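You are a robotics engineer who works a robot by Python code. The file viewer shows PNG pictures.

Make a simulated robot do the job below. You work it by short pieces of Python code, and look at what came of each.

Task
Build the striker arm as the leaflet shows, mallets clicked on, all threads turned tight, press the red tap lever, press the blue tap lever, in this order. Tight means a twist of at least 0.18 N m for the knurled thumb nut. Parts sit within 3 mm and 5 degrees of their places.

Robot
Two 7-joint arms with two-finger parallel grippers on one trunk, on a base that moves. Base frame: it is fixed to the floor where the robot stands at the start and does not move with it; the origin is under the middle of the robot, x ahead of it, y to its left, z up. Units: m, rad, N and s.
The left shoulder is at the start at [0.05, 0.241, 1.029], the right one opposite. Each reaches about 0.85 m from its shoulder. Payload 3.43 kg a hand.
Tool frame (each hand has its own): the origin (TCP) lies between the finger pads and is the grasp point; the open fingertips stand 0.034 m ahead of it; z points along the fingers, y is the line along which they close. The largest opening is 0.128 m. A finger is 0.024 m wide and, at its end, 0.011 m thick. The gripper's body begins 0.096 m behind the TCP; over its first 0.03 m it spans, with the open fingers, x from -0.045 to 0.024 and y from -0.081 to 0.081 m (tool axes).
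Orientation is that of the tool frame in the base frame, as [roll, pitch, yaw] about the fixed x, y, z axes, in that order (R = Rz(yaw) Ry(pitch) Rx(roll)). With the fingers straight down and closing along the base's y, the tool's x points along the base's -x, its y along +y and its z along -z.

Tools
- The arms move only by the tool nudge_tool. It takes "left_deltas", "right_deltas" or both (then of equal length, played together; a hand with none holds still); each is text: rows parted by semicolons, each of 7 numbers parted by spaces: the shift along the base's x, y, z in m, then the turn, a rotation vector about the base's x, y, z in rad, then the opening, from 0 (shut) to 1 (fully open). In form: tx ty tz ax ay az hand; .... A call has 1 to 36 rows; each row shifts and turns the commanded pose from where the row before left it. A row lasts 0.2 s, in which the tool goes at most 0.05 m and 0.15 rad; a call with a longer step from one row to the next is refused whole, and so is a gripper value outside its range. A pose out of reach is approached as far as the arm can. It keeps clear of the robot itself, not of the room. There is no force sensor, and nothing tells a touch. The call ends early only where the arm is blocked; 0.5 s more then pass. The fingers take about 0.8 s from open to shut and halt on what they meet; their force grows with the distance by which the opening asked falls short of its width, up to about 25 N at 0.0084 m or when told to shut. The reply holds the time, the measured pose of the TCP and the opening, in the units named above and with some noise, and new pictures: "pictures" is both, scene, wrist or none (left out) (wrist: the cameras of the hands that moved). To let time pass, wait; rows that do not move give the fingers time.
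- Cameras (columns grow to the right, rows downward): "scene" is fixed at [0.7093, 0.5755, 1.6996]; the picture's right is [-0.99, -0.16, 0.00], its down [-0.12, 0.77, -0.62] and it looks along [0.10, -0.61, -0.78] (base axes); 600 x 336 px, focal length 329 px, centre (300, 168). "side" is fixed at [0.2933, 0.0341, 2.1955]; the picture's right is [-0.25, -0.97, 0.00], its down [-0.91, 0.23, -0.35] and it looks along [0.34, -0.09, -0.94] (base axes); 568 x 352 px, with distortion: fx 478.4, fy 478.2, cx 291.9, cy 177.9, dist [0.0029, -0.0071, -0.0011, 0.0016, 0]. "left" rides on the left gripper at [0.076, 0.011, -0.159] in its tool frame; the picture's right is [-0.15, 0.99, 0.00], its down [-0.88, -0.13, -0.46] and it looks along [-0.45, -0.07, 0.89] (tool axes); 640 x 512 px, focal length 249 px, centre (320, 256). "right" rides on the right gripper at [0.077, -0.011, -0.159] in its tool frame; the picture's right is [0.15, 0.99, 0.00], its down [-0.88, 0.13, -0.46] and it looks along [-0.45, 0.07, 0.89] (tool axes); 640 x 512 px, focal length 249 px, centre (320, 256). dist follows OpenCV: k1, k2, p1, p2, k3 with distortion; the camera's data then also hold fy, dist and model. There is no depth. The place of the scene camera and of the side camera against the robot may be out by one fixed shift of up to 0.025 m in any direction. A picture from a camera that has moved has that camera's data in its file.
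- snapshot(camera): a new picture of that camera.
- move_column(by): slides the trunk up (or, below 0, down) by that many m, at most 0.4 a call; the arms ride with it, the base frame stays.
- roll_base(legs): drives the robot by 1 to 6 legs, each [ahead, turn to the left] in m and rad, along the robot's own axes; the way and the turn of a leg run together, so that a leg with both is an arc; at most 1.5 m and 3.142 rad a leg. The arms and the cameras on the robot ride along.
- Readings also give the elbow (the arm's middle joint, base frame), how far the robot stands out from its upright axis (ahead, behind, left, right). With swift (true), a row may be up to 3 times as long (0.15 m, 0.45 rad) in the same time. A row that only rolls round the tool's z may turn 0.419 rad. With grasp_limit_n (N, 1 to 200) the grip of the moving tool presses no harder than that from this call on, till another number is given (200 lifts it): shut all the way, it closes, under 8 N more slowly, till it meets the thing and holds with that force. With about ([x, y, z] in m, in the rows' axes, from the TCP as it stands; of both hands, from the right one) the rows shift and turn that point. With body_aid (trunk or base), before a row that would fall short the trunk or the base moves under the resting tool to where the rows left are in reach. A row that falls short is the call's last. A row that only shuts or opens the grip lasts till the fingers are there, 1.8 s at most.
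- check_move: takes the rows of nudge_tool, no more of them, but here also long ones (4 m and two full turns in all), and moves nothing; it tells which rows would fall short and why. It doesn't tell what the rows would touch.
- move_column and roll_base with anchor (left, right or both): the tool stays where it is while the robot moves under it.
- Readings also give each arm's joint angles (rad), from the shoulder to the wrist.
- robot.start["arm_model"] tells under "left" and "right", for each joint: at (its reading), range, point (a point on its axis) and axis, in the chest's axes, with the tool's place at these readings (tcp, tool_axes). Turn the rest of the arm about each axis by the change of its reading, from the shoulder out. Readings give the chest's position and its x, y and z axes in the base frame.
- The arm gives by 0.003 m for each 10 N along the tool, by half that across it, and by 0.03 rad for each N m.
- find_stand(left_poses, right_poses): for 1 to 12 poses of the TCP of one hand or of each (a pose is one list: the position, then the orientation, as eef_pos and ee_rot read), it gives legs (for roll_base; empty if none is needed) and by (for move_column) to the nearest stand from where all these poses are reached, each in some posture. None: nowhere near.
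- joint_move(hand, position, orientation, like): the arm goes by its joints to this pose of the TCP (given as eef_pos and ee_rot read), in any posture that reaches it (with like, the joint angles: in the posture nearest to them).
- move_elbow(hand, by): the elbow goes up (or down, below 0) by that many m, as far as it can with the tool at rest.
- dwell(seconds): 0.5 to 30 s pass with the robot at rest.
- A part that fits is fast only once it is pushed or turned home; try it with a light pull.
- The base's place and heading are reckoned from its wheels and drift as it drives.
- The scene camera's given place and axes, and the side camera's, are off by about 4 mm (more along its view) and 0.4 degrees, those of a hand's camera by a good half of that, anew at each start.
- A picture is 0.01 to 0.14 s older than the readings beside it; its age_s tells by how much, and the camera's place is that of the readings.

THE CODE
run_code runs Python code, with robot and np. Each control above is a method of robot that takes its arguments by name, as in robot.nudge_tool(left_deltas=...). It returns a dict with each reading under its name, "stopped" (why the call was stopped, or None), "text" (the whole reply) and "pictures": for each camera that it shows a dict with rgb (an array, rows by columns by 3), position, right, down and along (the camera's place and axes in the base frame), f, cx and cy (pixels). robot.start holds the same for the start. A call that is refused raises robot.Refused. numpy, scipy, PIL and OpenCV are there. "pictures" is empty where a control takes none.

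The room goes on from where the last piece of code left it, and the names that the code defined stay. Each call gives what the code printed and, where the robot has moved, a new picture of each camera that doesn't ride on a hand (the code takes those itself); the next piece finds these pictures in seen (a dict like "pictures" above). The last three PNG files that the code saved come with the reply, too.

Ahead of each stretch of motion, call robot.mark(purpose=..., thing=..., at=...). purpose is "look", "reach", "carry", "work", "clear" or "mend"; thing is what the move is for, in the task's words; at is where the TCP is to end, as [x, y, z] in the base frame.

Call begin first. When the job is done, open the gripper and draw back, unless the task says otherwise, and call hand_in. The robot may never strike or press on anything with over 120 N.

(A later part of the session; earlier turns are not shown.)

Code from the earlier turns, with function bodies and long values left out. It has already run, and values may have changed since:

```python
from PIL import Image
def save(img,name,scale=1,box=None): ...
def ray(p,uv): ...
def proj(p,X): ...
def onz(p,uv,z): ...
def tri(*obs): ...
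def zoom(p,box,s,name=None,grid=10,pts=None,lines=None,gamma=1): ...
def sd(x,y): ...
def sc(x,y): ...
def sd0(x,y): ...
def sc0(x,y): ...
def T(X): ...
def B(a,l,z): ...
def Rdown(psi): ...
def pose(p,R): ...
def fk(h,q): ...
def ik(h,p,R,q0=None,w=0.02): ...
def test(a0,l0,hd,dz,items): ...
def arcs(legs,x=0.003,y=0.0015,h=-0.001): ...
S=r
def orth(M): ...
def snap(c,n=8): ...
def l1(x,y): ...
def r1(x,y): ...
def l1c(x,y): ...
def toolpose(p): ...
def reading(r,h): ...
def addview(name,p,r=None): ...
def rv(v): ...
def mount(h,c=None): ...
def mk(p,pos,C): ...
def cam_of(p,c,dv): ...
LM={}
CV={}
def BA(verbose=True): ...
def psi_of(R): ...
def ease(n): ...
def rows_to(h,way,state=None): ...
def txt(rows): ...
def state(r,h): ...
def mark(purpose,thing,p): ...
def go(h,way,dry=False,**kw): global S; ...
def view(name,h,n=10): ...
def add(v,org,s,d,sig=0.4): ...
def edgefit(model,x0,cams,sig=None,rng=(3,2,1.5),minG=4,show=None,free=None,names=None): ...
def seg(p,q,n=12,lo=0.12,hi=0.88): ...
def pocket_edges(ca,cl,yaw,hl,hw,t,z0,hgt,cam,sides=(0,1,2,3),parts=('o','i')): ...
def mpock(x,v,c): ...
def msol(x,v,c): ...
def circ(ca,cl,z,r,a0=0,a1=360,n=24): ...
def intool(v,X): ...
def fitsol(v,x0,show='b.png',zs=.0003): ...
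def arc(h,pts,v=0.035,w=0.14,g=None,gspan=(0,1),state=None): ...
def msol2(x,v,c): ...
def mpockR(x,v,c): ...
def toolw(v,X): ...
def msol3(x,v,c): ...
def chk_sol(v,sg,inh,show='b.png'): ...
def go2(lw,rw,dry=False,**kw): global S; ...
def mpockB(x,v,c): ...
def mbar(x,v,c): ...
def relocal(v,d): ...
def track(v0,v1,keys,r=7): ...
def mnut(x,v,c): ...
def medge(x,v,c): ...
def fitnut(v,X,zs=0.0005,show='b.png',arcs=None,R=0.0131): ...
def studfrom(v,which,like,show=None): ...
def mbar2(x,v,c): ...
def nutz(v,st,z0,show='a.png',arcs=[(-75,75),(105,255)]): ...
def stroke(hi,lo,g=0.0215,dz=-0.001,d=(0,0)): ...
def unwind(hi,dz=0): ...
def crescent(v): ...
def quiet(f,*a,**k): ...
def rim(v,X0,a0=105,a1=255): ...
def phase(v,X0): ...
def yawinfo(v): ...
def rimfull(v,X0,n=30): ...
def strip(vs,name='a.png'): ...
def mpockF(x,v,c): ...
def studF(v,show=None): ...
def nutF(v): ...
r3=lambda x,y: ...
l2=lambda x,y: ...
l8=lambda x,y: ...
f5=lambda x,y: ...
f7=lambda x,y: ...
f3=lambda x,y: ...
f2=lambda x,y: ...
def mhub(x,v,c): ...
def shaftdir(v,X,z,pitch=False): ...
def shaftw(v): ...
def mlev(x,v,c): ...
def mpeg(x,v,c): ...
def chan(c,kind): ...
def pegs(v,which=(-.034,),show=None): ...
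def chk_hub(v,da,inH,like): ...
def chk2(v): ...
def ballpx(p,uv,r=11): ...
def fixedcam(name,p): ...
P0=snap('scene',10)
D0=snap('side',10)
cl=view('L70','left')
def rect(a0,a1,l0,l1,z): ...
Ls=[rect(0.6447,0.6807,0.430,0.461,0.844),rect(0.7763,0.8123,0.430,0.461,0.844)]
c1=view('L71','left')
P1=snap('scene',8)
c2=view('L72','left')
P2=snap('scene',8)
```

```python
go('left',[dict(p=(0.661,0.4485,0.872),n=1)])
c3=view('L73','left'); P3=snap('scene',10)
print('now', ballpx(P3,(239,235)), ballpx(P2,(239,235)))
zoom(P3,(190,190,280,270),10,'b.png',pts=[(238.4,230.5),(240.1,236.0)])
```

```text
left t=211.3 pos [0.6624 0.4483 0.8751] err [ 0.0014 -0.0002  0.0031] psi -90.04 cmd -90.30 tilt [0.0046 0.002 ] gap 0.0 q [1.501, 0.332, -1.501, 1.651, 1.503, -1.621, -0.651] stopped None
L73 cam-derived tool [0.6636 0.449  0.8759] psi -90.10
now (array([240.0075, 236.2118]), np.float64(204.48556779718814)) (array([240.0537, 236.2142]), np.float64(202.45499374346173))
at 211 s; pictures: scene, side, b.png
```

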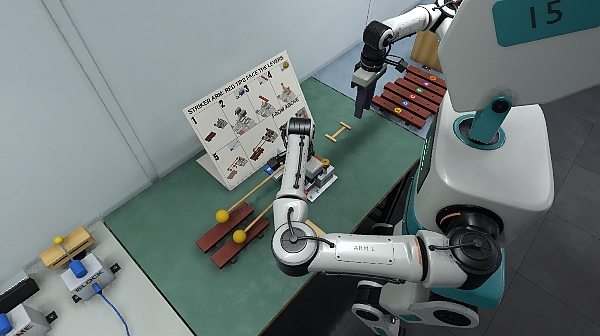

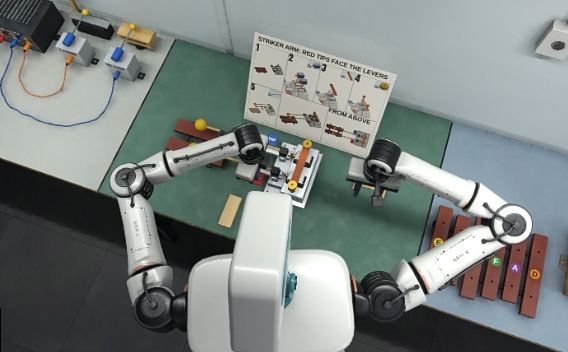

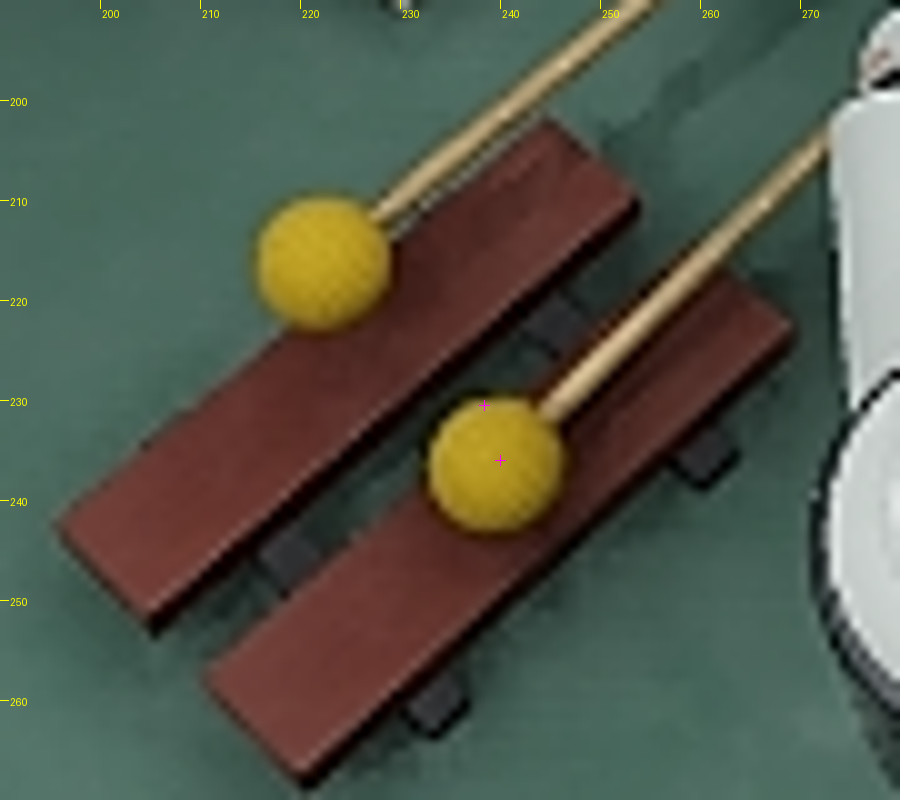

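```python
for nm,u1,u2 in (('TL',(183,110),(255.5,32.5)),('TR',(286.5,50),(397,74))):
    try: print(nm, tri([(CV['SC'],u1),(CV['SD'],u2)]))
    except Exception as e: print(e)
print([ (k,np.round(v,3)) for k,v in LM.items()][:60])
```

```text
tuple indices must be integers or slices, not str
tuple indices must be integers or slices, not str
[('ball1', array([0.579, 0.766, 0.803])), ('ball2', array([0.525, 0.766, 0.8  ])), ('barh1', array([0.768, 0.185, 0.796])), ('barh2', array([0.768, 0.05 , 0.796])), ('blk_c', array([0.647, 0.298, 0.836])), ('blue', array([0.794, 0.446, 0.843])), ('hub1', array([0.58 , 0.497, 0.808])), ('hub2', array([0.526, 0.496, 0.807])), ('leafR', array([0.856, 0.15 , 0.784])), ('levB', array([0.751, 0.463, 0.844])), ('nut1', array([ 0.83 , -0.004,  0.794])), ('nut2', array([0.995, 0.04 , 0.795])), ('pegB', array([0.762, 0.397, 0.85 ])), ('pegR', array([0.694, 0.396, 0.852])), ('plate_c1', array([0.634, 0.421, 0.786])), ('plate_c2', array([0.634, 0.287, 0.785])), ('pockR_a', array([0.677, 0.305, 0.838])), ('pockR_d', array([0.714, 0.306, 0.841])), ('postN', array([0.66 , 0.334, 0.867])), ('red', array([0.663, 0.446, 0.846])), ('s1_a', array([0.562, 0.367, 0.808])), ('s1_b', array([0.578, 0.41 , 0.808])), ('s1_c', array([0.604, 0.4  , 0.807])), ('s1_d', array([0.588, 0.357, 0.808])), ('s1tip', array([0.571, 0.351, 0.794])), ('s2_a', array([0.649, 0.177, 0.809])), ('s2_b', array([0.645, 0.204, 0.807])), ('s2_c', array([0.691, 0.211, 0.809])), ('s2_d', array([0.694, 0.183, 0.81 ])), ('postF', array([0.797, 0.334, 0.867])), ('s2tip', array([0.704, 0.198, 0.797])), ('studN', array([0.66 , 0.333, 0.886])), ('studF', array([0.795, 0.334, 0.886]))]
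at 211 s; pictures: none, as the robot has not moved
```

```python
for nm,u1,u2 in (('TL',(183,110),(255.5,32.5)),('TR',(286.5,50),(397,74))):
    print(nm, tri((CV['SC'],u1),(CV['SD'],u2)))
```

```text
TL (array([1.0089, 0.5667, 1.0445]), [0.0001, 0.0001])
TR (array([1.0031, 0.1499, 1.0475]), [0.0025, 0.0025])
at 211 s; pictures: none, as the robot has not moved
```

```python
mark('reach','blue tap lever',(0.794,0.4485,0.883))
go('left',arc('left',[(0.661,0.4485,0.890,-90.3),(0.664,0.4485,0.905,-90.3),(0.690,0.4485,0.917,-90.3),(0.765,0.4485,0.917,-90.3),(0.791,0.4485,0.905,-90.3),(0.794,0.4485,0.883,-90.3)],v=0.024))
c4=view('L74','left'); P4=snap('scene',8)
print('now', ballpx(P4,(238.4,230.5)), ballpx(P4,(222.4,216.4)))
zoom(c4,(180,120,440,330),4,'a.png',grid=20,lines=[proj(c4,np.array(L)) for L in Ls])
zoom(P4,(170,140,330,270),6,'b.png',lines=[proj(CV['SC'],np.array(L)) for L in Ls])
```

```text
left t=213.5 pos [0.7953 0.4497 0.8828] err [ 0.0013  0.0012 -0.0002] psi -90.21 cmd -90.30 tilt [0.0006 0.003 ] gap 0.0 q [1.553, -0.054, -1.511, 0.819, 1.515, -1.602, -1.094] stopped None
L74 cam-derived tool [0.7953 0.4489 0.8848] psi -90.15
now (array([238.2307, 230.5611]), np.float64(200.34132819405357)) (array([223.1738, 217.0889]), np.float64(155.00985763489285))
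at 214 s; pictures: scene, side, a.png, b.png
```

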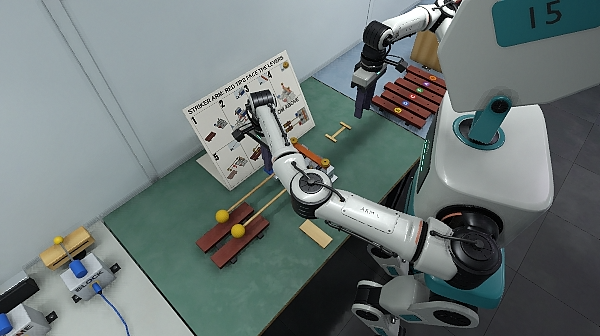

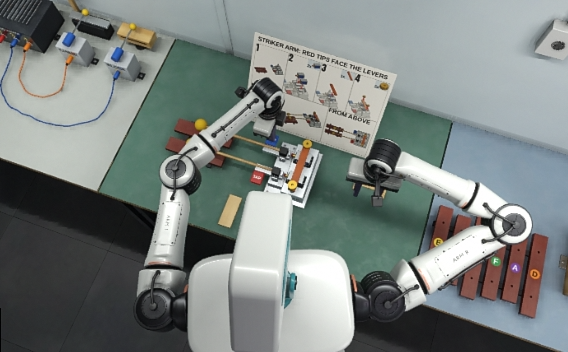

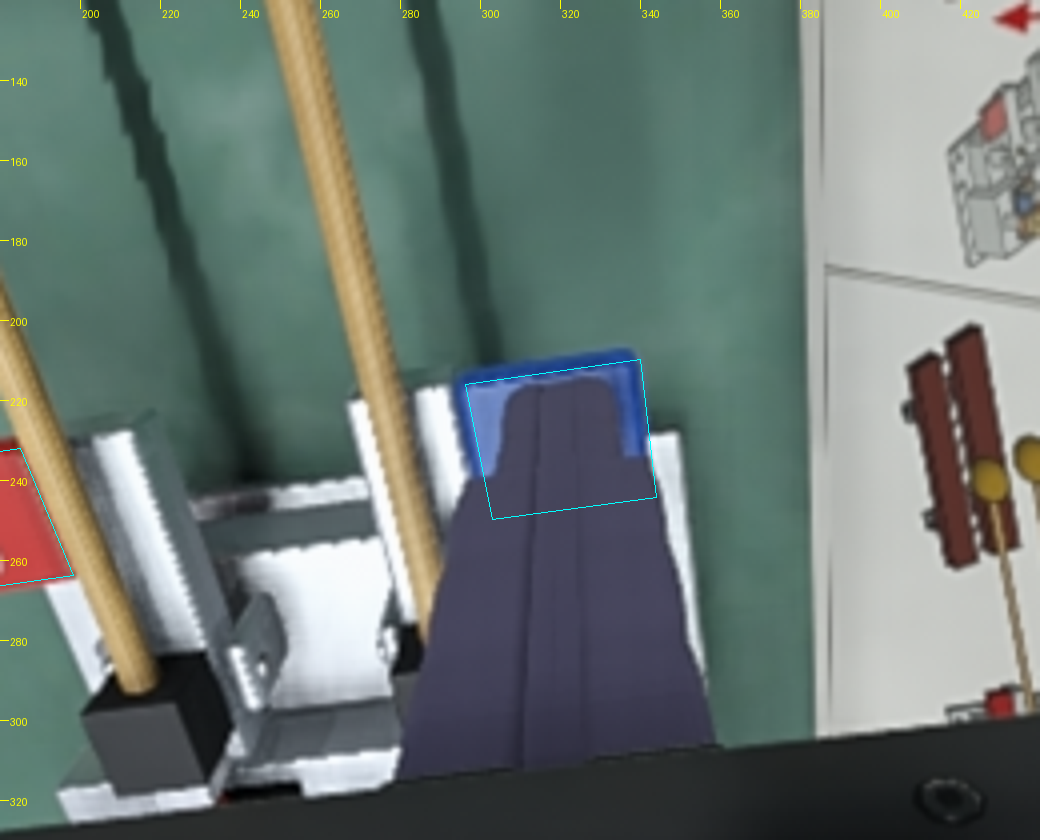

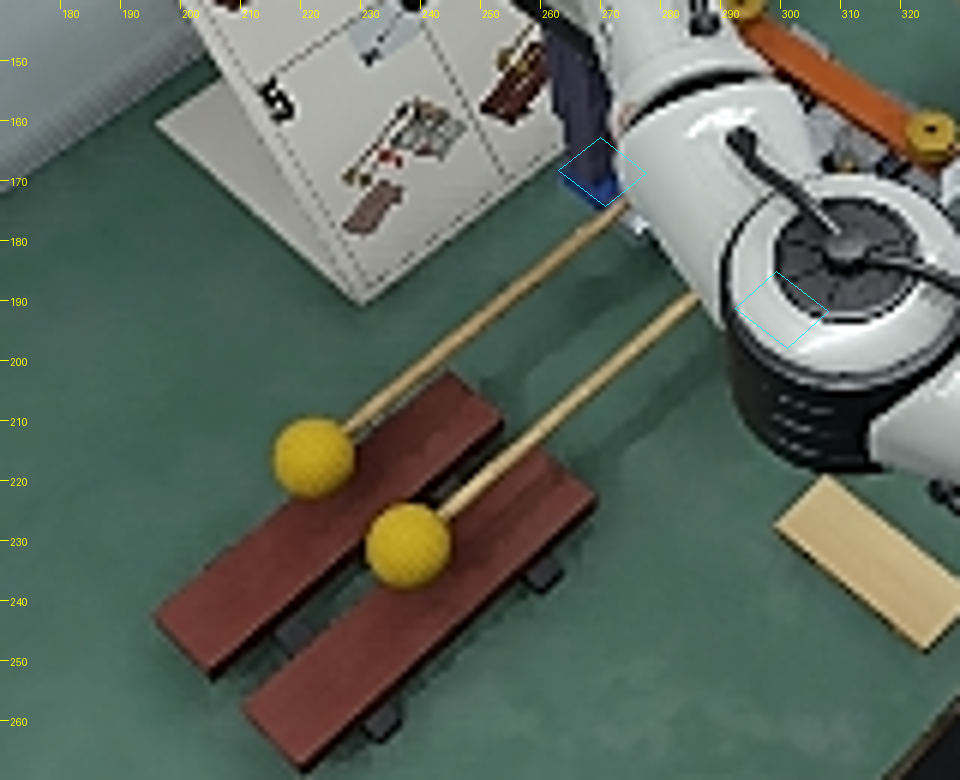

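```python
mark('work','blue tap lever',(0.794,0.448,0.872))
go('left',[dict(p=(0.794,0.448,0.872),n=5)])
c5=view('L75','left'); P5=snap('scene',10)
print('now', ballpx(P5,(238.4,230.5)), ballpx(P5,(224,222),r=9), 'rest', ballpx(P4,(222.4,216.4),r=9))
zoom(c5,(180,120,440,330),4,'a.png',grid=20,lines=[proj(c5,np.array(L)) for L in Ls])
zoom(P5,(190,190,280,270),10,'b.png',pts=[(222.4,216.4),(224.5,222.2)])
```

```text
left t=214.7 pos [0.7948 0.4486 0.876 ] err [0.0008 0.0006 0.004 ] psi -90.04 cmd -90.30 tilt [0.0076 0.004 ] gap 0.0 q [1.538, -0.056, -1.515, 0.819, 1.503, -1.587, -1.093] stopped None
L75 cam-derived tool [0.7957 0.4497 0.877 ] psi -90.02
now (array([236.9478, 229.5098]), np.float64(232.17843870570942)) (array([225.8276, 222.974 ]), np.float64(179.39673619987138)) rest (array([222.8361, 216.7507]), np.float64(149.71164715574122))
at 215 s; pictures: scene, side, a.png, b.png
```

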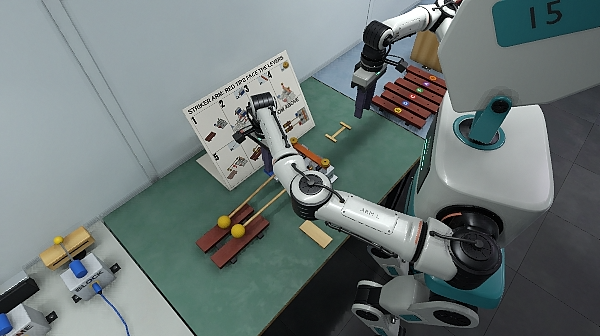

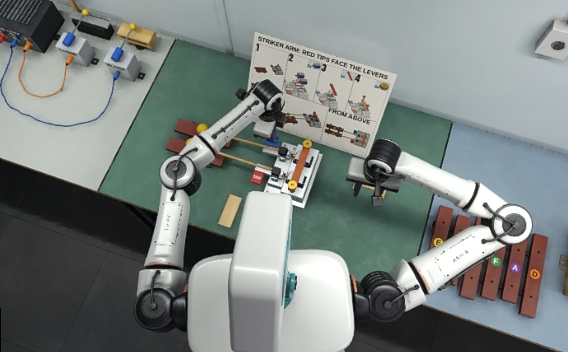

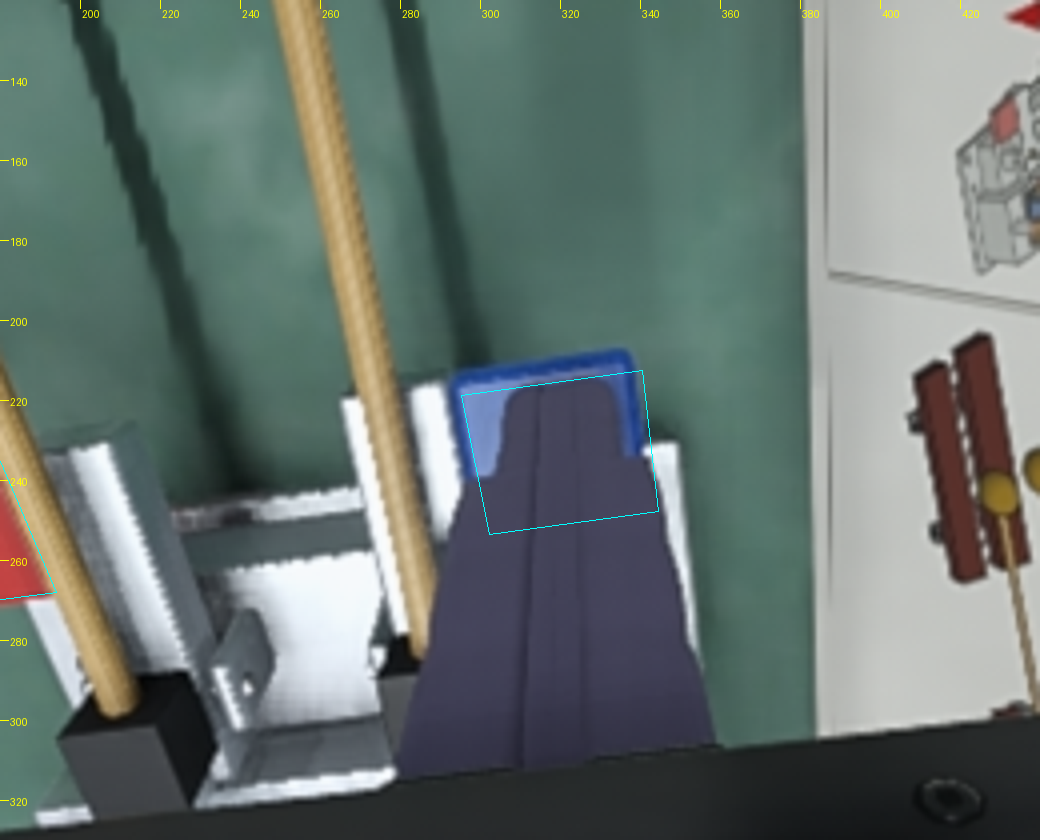

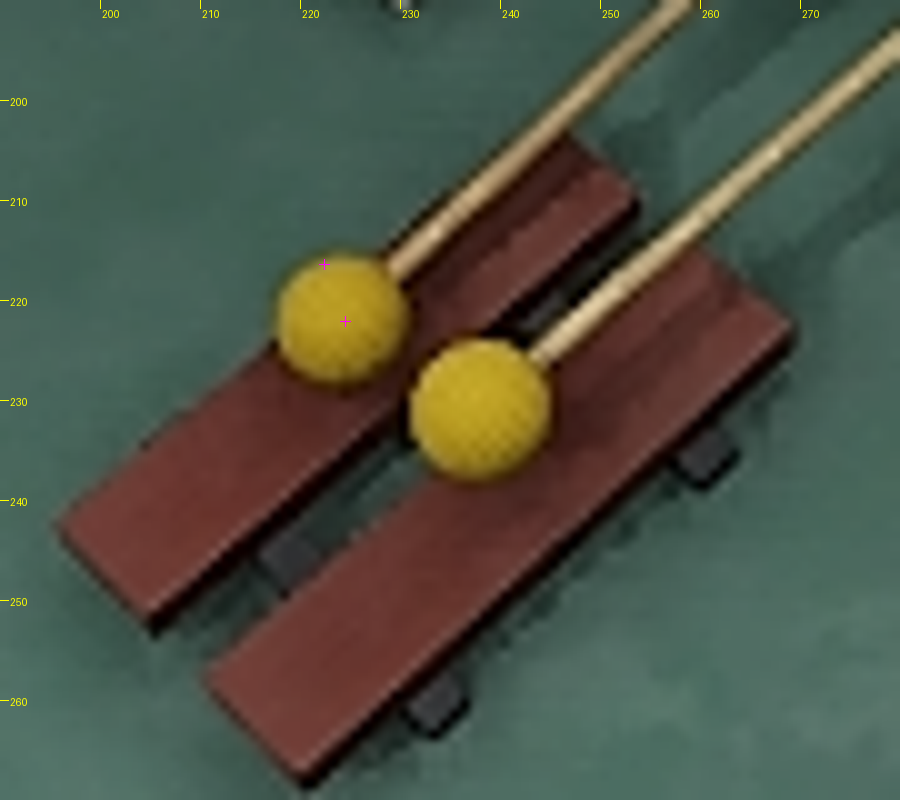

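```python
mark('clear','blue tap lever',(0.60,0.48,1.02))
go('left',arc('left',[(0.794,0.448,0.892,-90.3),(0.790,0.449,0.925,-90.3),(0.74,0.458,0.985,-90.3),(0.60,0.48,1.02,-90.3)],v=0.028,g=0.08,gspan=(0.25,0.9)))
c6=view('L76','left'); P6=snap('scene',12); D6=snap('side',12)
print('now', ballpx(P6,(238.4,230.5)), ballpx(P6,(222.4,216.4)))
print('rest', ballpx(P0,(238.4,230.5)), ballpx(P0,(222.4,216.4)))
zoom(c6,(240,120,560,360),3.5,'a.png',grid=20,lines=[proj(c6,np.array(L)) for L in Ls])
zoom(P6,(180,110,370,280),5.5,'b.png')
zoom(D6,(150,100,350,240),5.5,'c.png')
```

```text
left t=217.5 pos [0.603  0.4796 1.0195] err [ 0.003  -0.0004 -0.0005] psi -90.10 cmd -90.30 tilt [0.0076 0.002 ] gap 0.0801 q [1.84, 0.503, -1.429, 1.822, 1.866, -1.766, -0.602] stopped None
L76 cam-derived tool [0.6014 0.4795 1.022 ] psi -90.08
now (array([238.291 , 230.6028]), np.float64(197.8436493339786)) (array([223.1942, 217.1319]), np.float64(150.7262539440482))
rest (array([238.3248, 230.5368]), np.float64(206.17727712740788)) (array([223.3086, 217.2251]), np.float64(153.82481308182037))
at 218 s; pictures: scene, side, a.png, b.png, c.png
```

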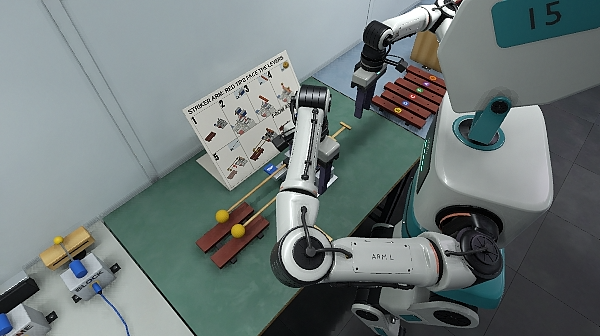

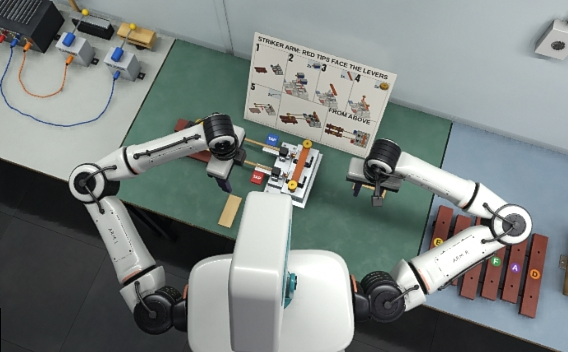

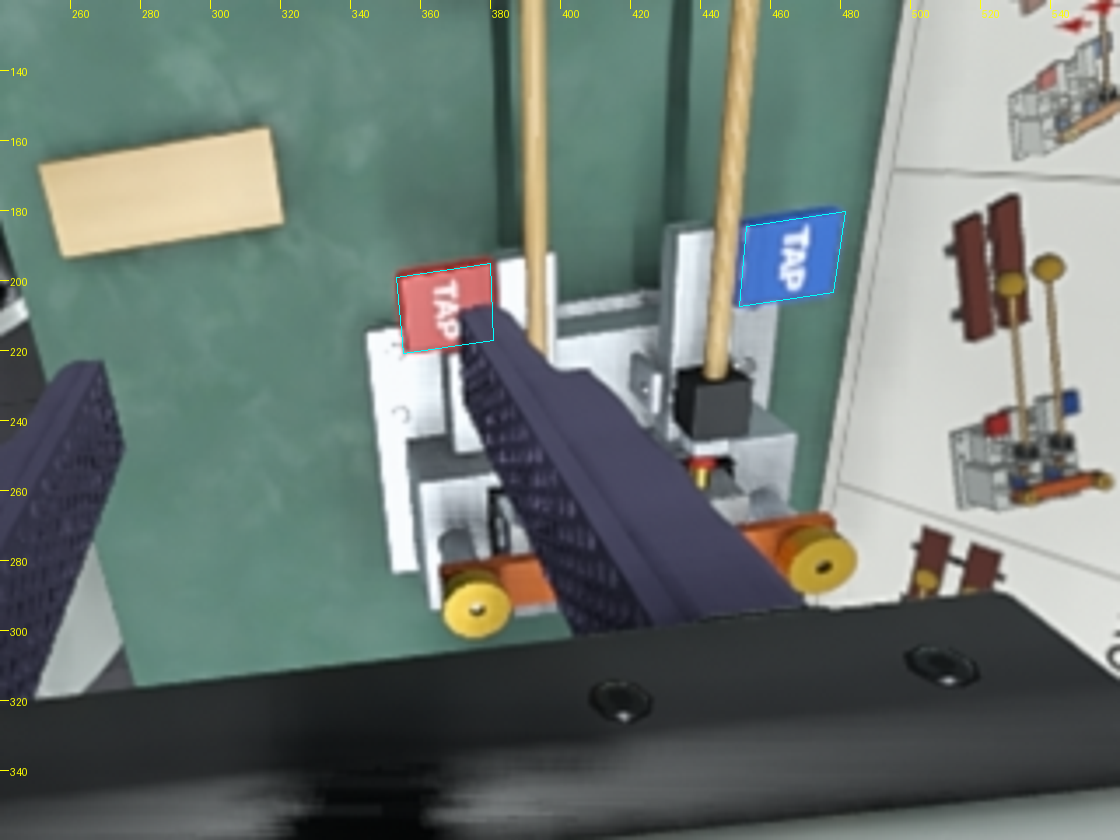

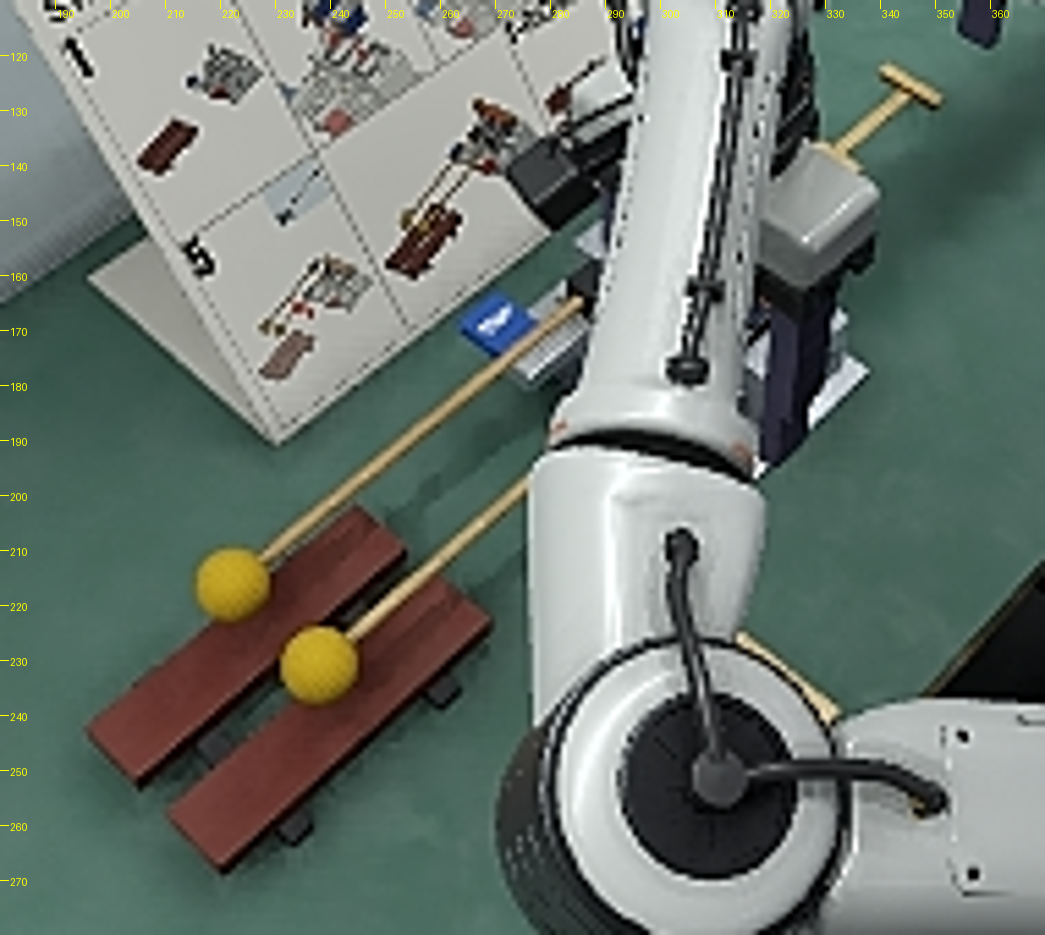

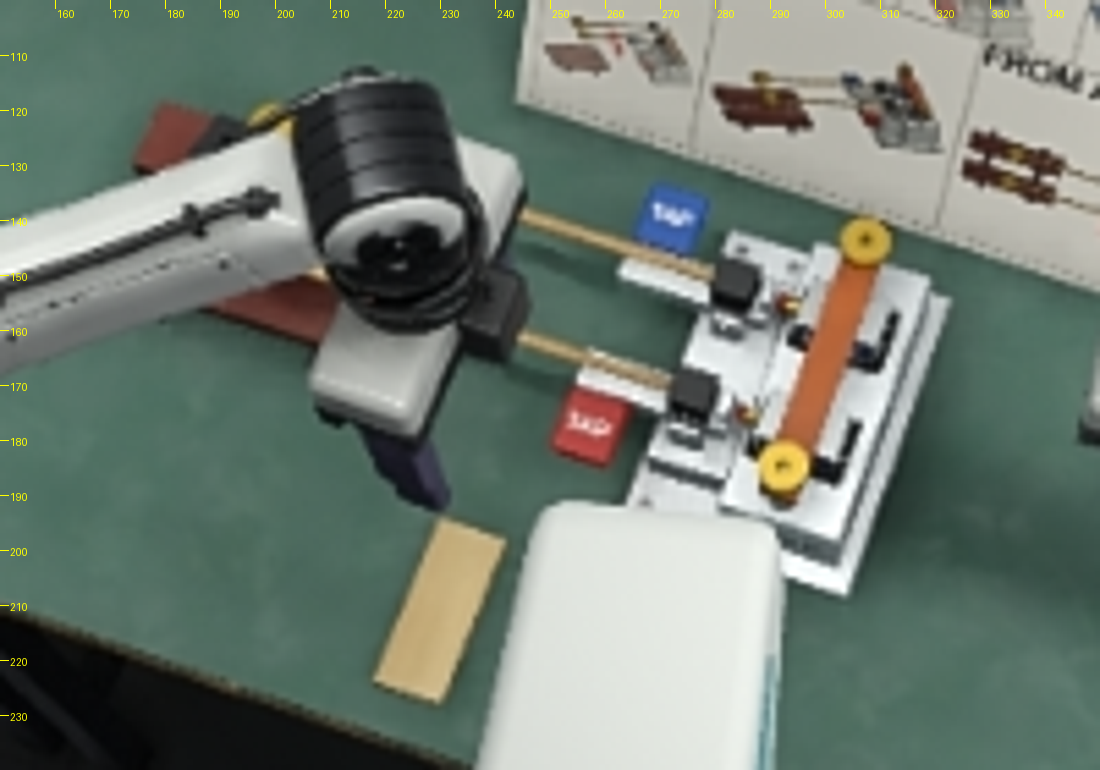

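```python
s0=robot.start['pictures']
A=np.vstack([s0['scene']['rgb'],P6['rgb']]); Image.fromarray(A).resize((A.shape[1]*2,A.shape[0]*2),Image.BICUBIC).save('a.png')
B=np.vstack([s0['side']['rgb'],D6['rgb']]); Image.fromarray(B).resize((B.shape[1]*2,B.shape[0]*2),Image.BICUBIC).save('b.png')
print(S['text'][:700])
```

```text
time_s: 217.5
left_eef_pos: [0.7674, 0.0691, 1.0195]
left_ee_rot: [3.134, -0.002, 0.987]
left_finger_gap: 0.0801
left_joint angles: [1.84, 0.503, -1.429, 1.822, 1.866, -1.766, -0.602]
left_elbow: [0.7425, 0.3644, 1.1908]
right_eef_pos: [0.6392, -0.2635, 0.9811]
right_ee_rot: [3.137, 0.0, 2.643]
right_finger_gap: 0.0402
right_joint angles: [2.011, 1.154, -1.677, 2.229, -1.248, 1.691, -1.744]
right_elbow: [0.4392, -0.4852, 1.1737]
left joints allow a turn about the tool's z of: [2.443, -4.189]
trunk travel left (down, up): [-0.286, 0.116]
robot x, y, heading: [0.3564, 0.0521, -0.19]
stands out: [0.469, 0.28, 0.432, 0.578]
chest position: [0.3567, 0.0557, 1.1138]
chest axes: [[0.9824, -0.1869,
at 218 s; pictures: a.png, b.png
```

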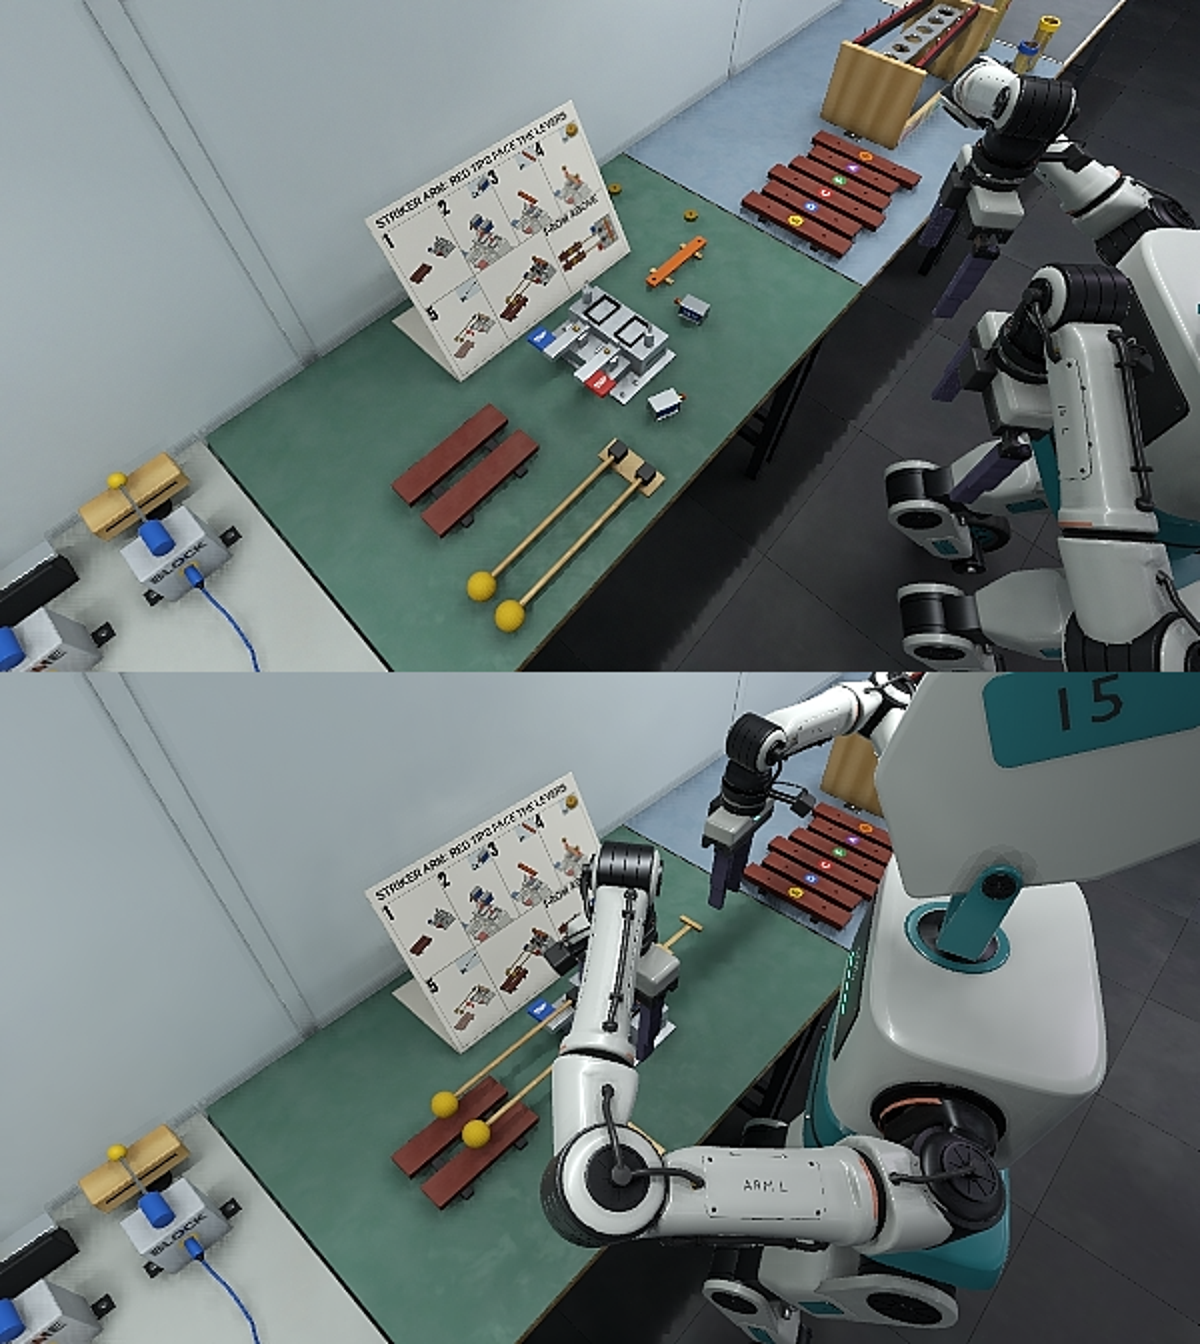

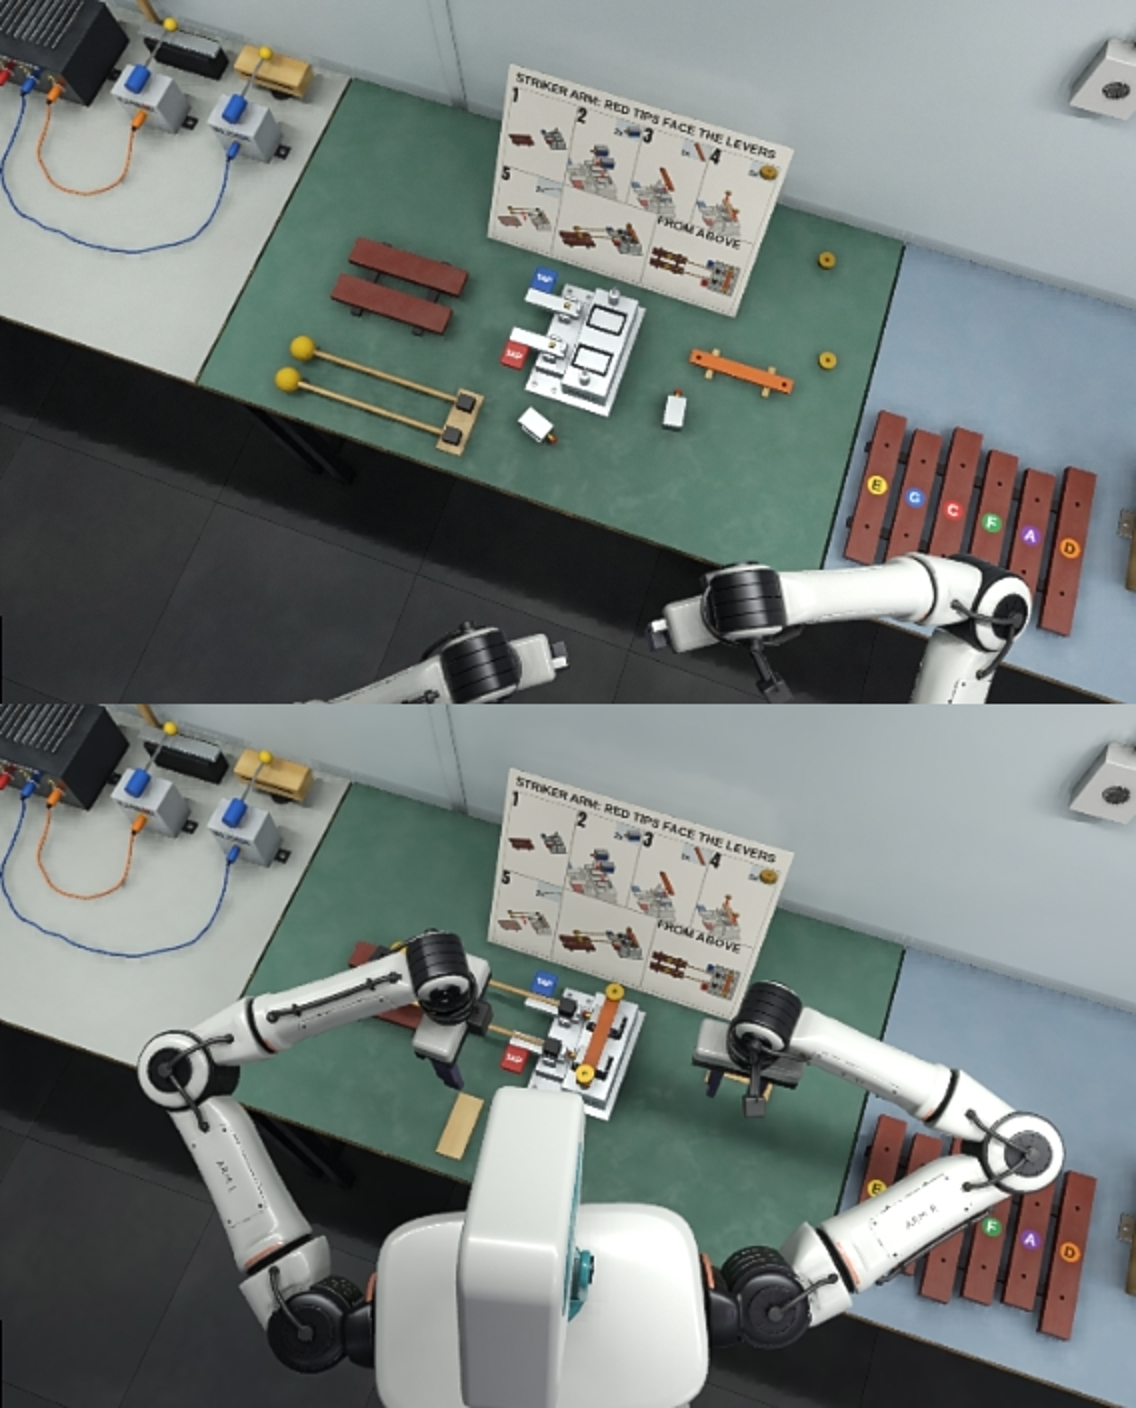

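Request:
hand_in()

```text
Handed in.
```

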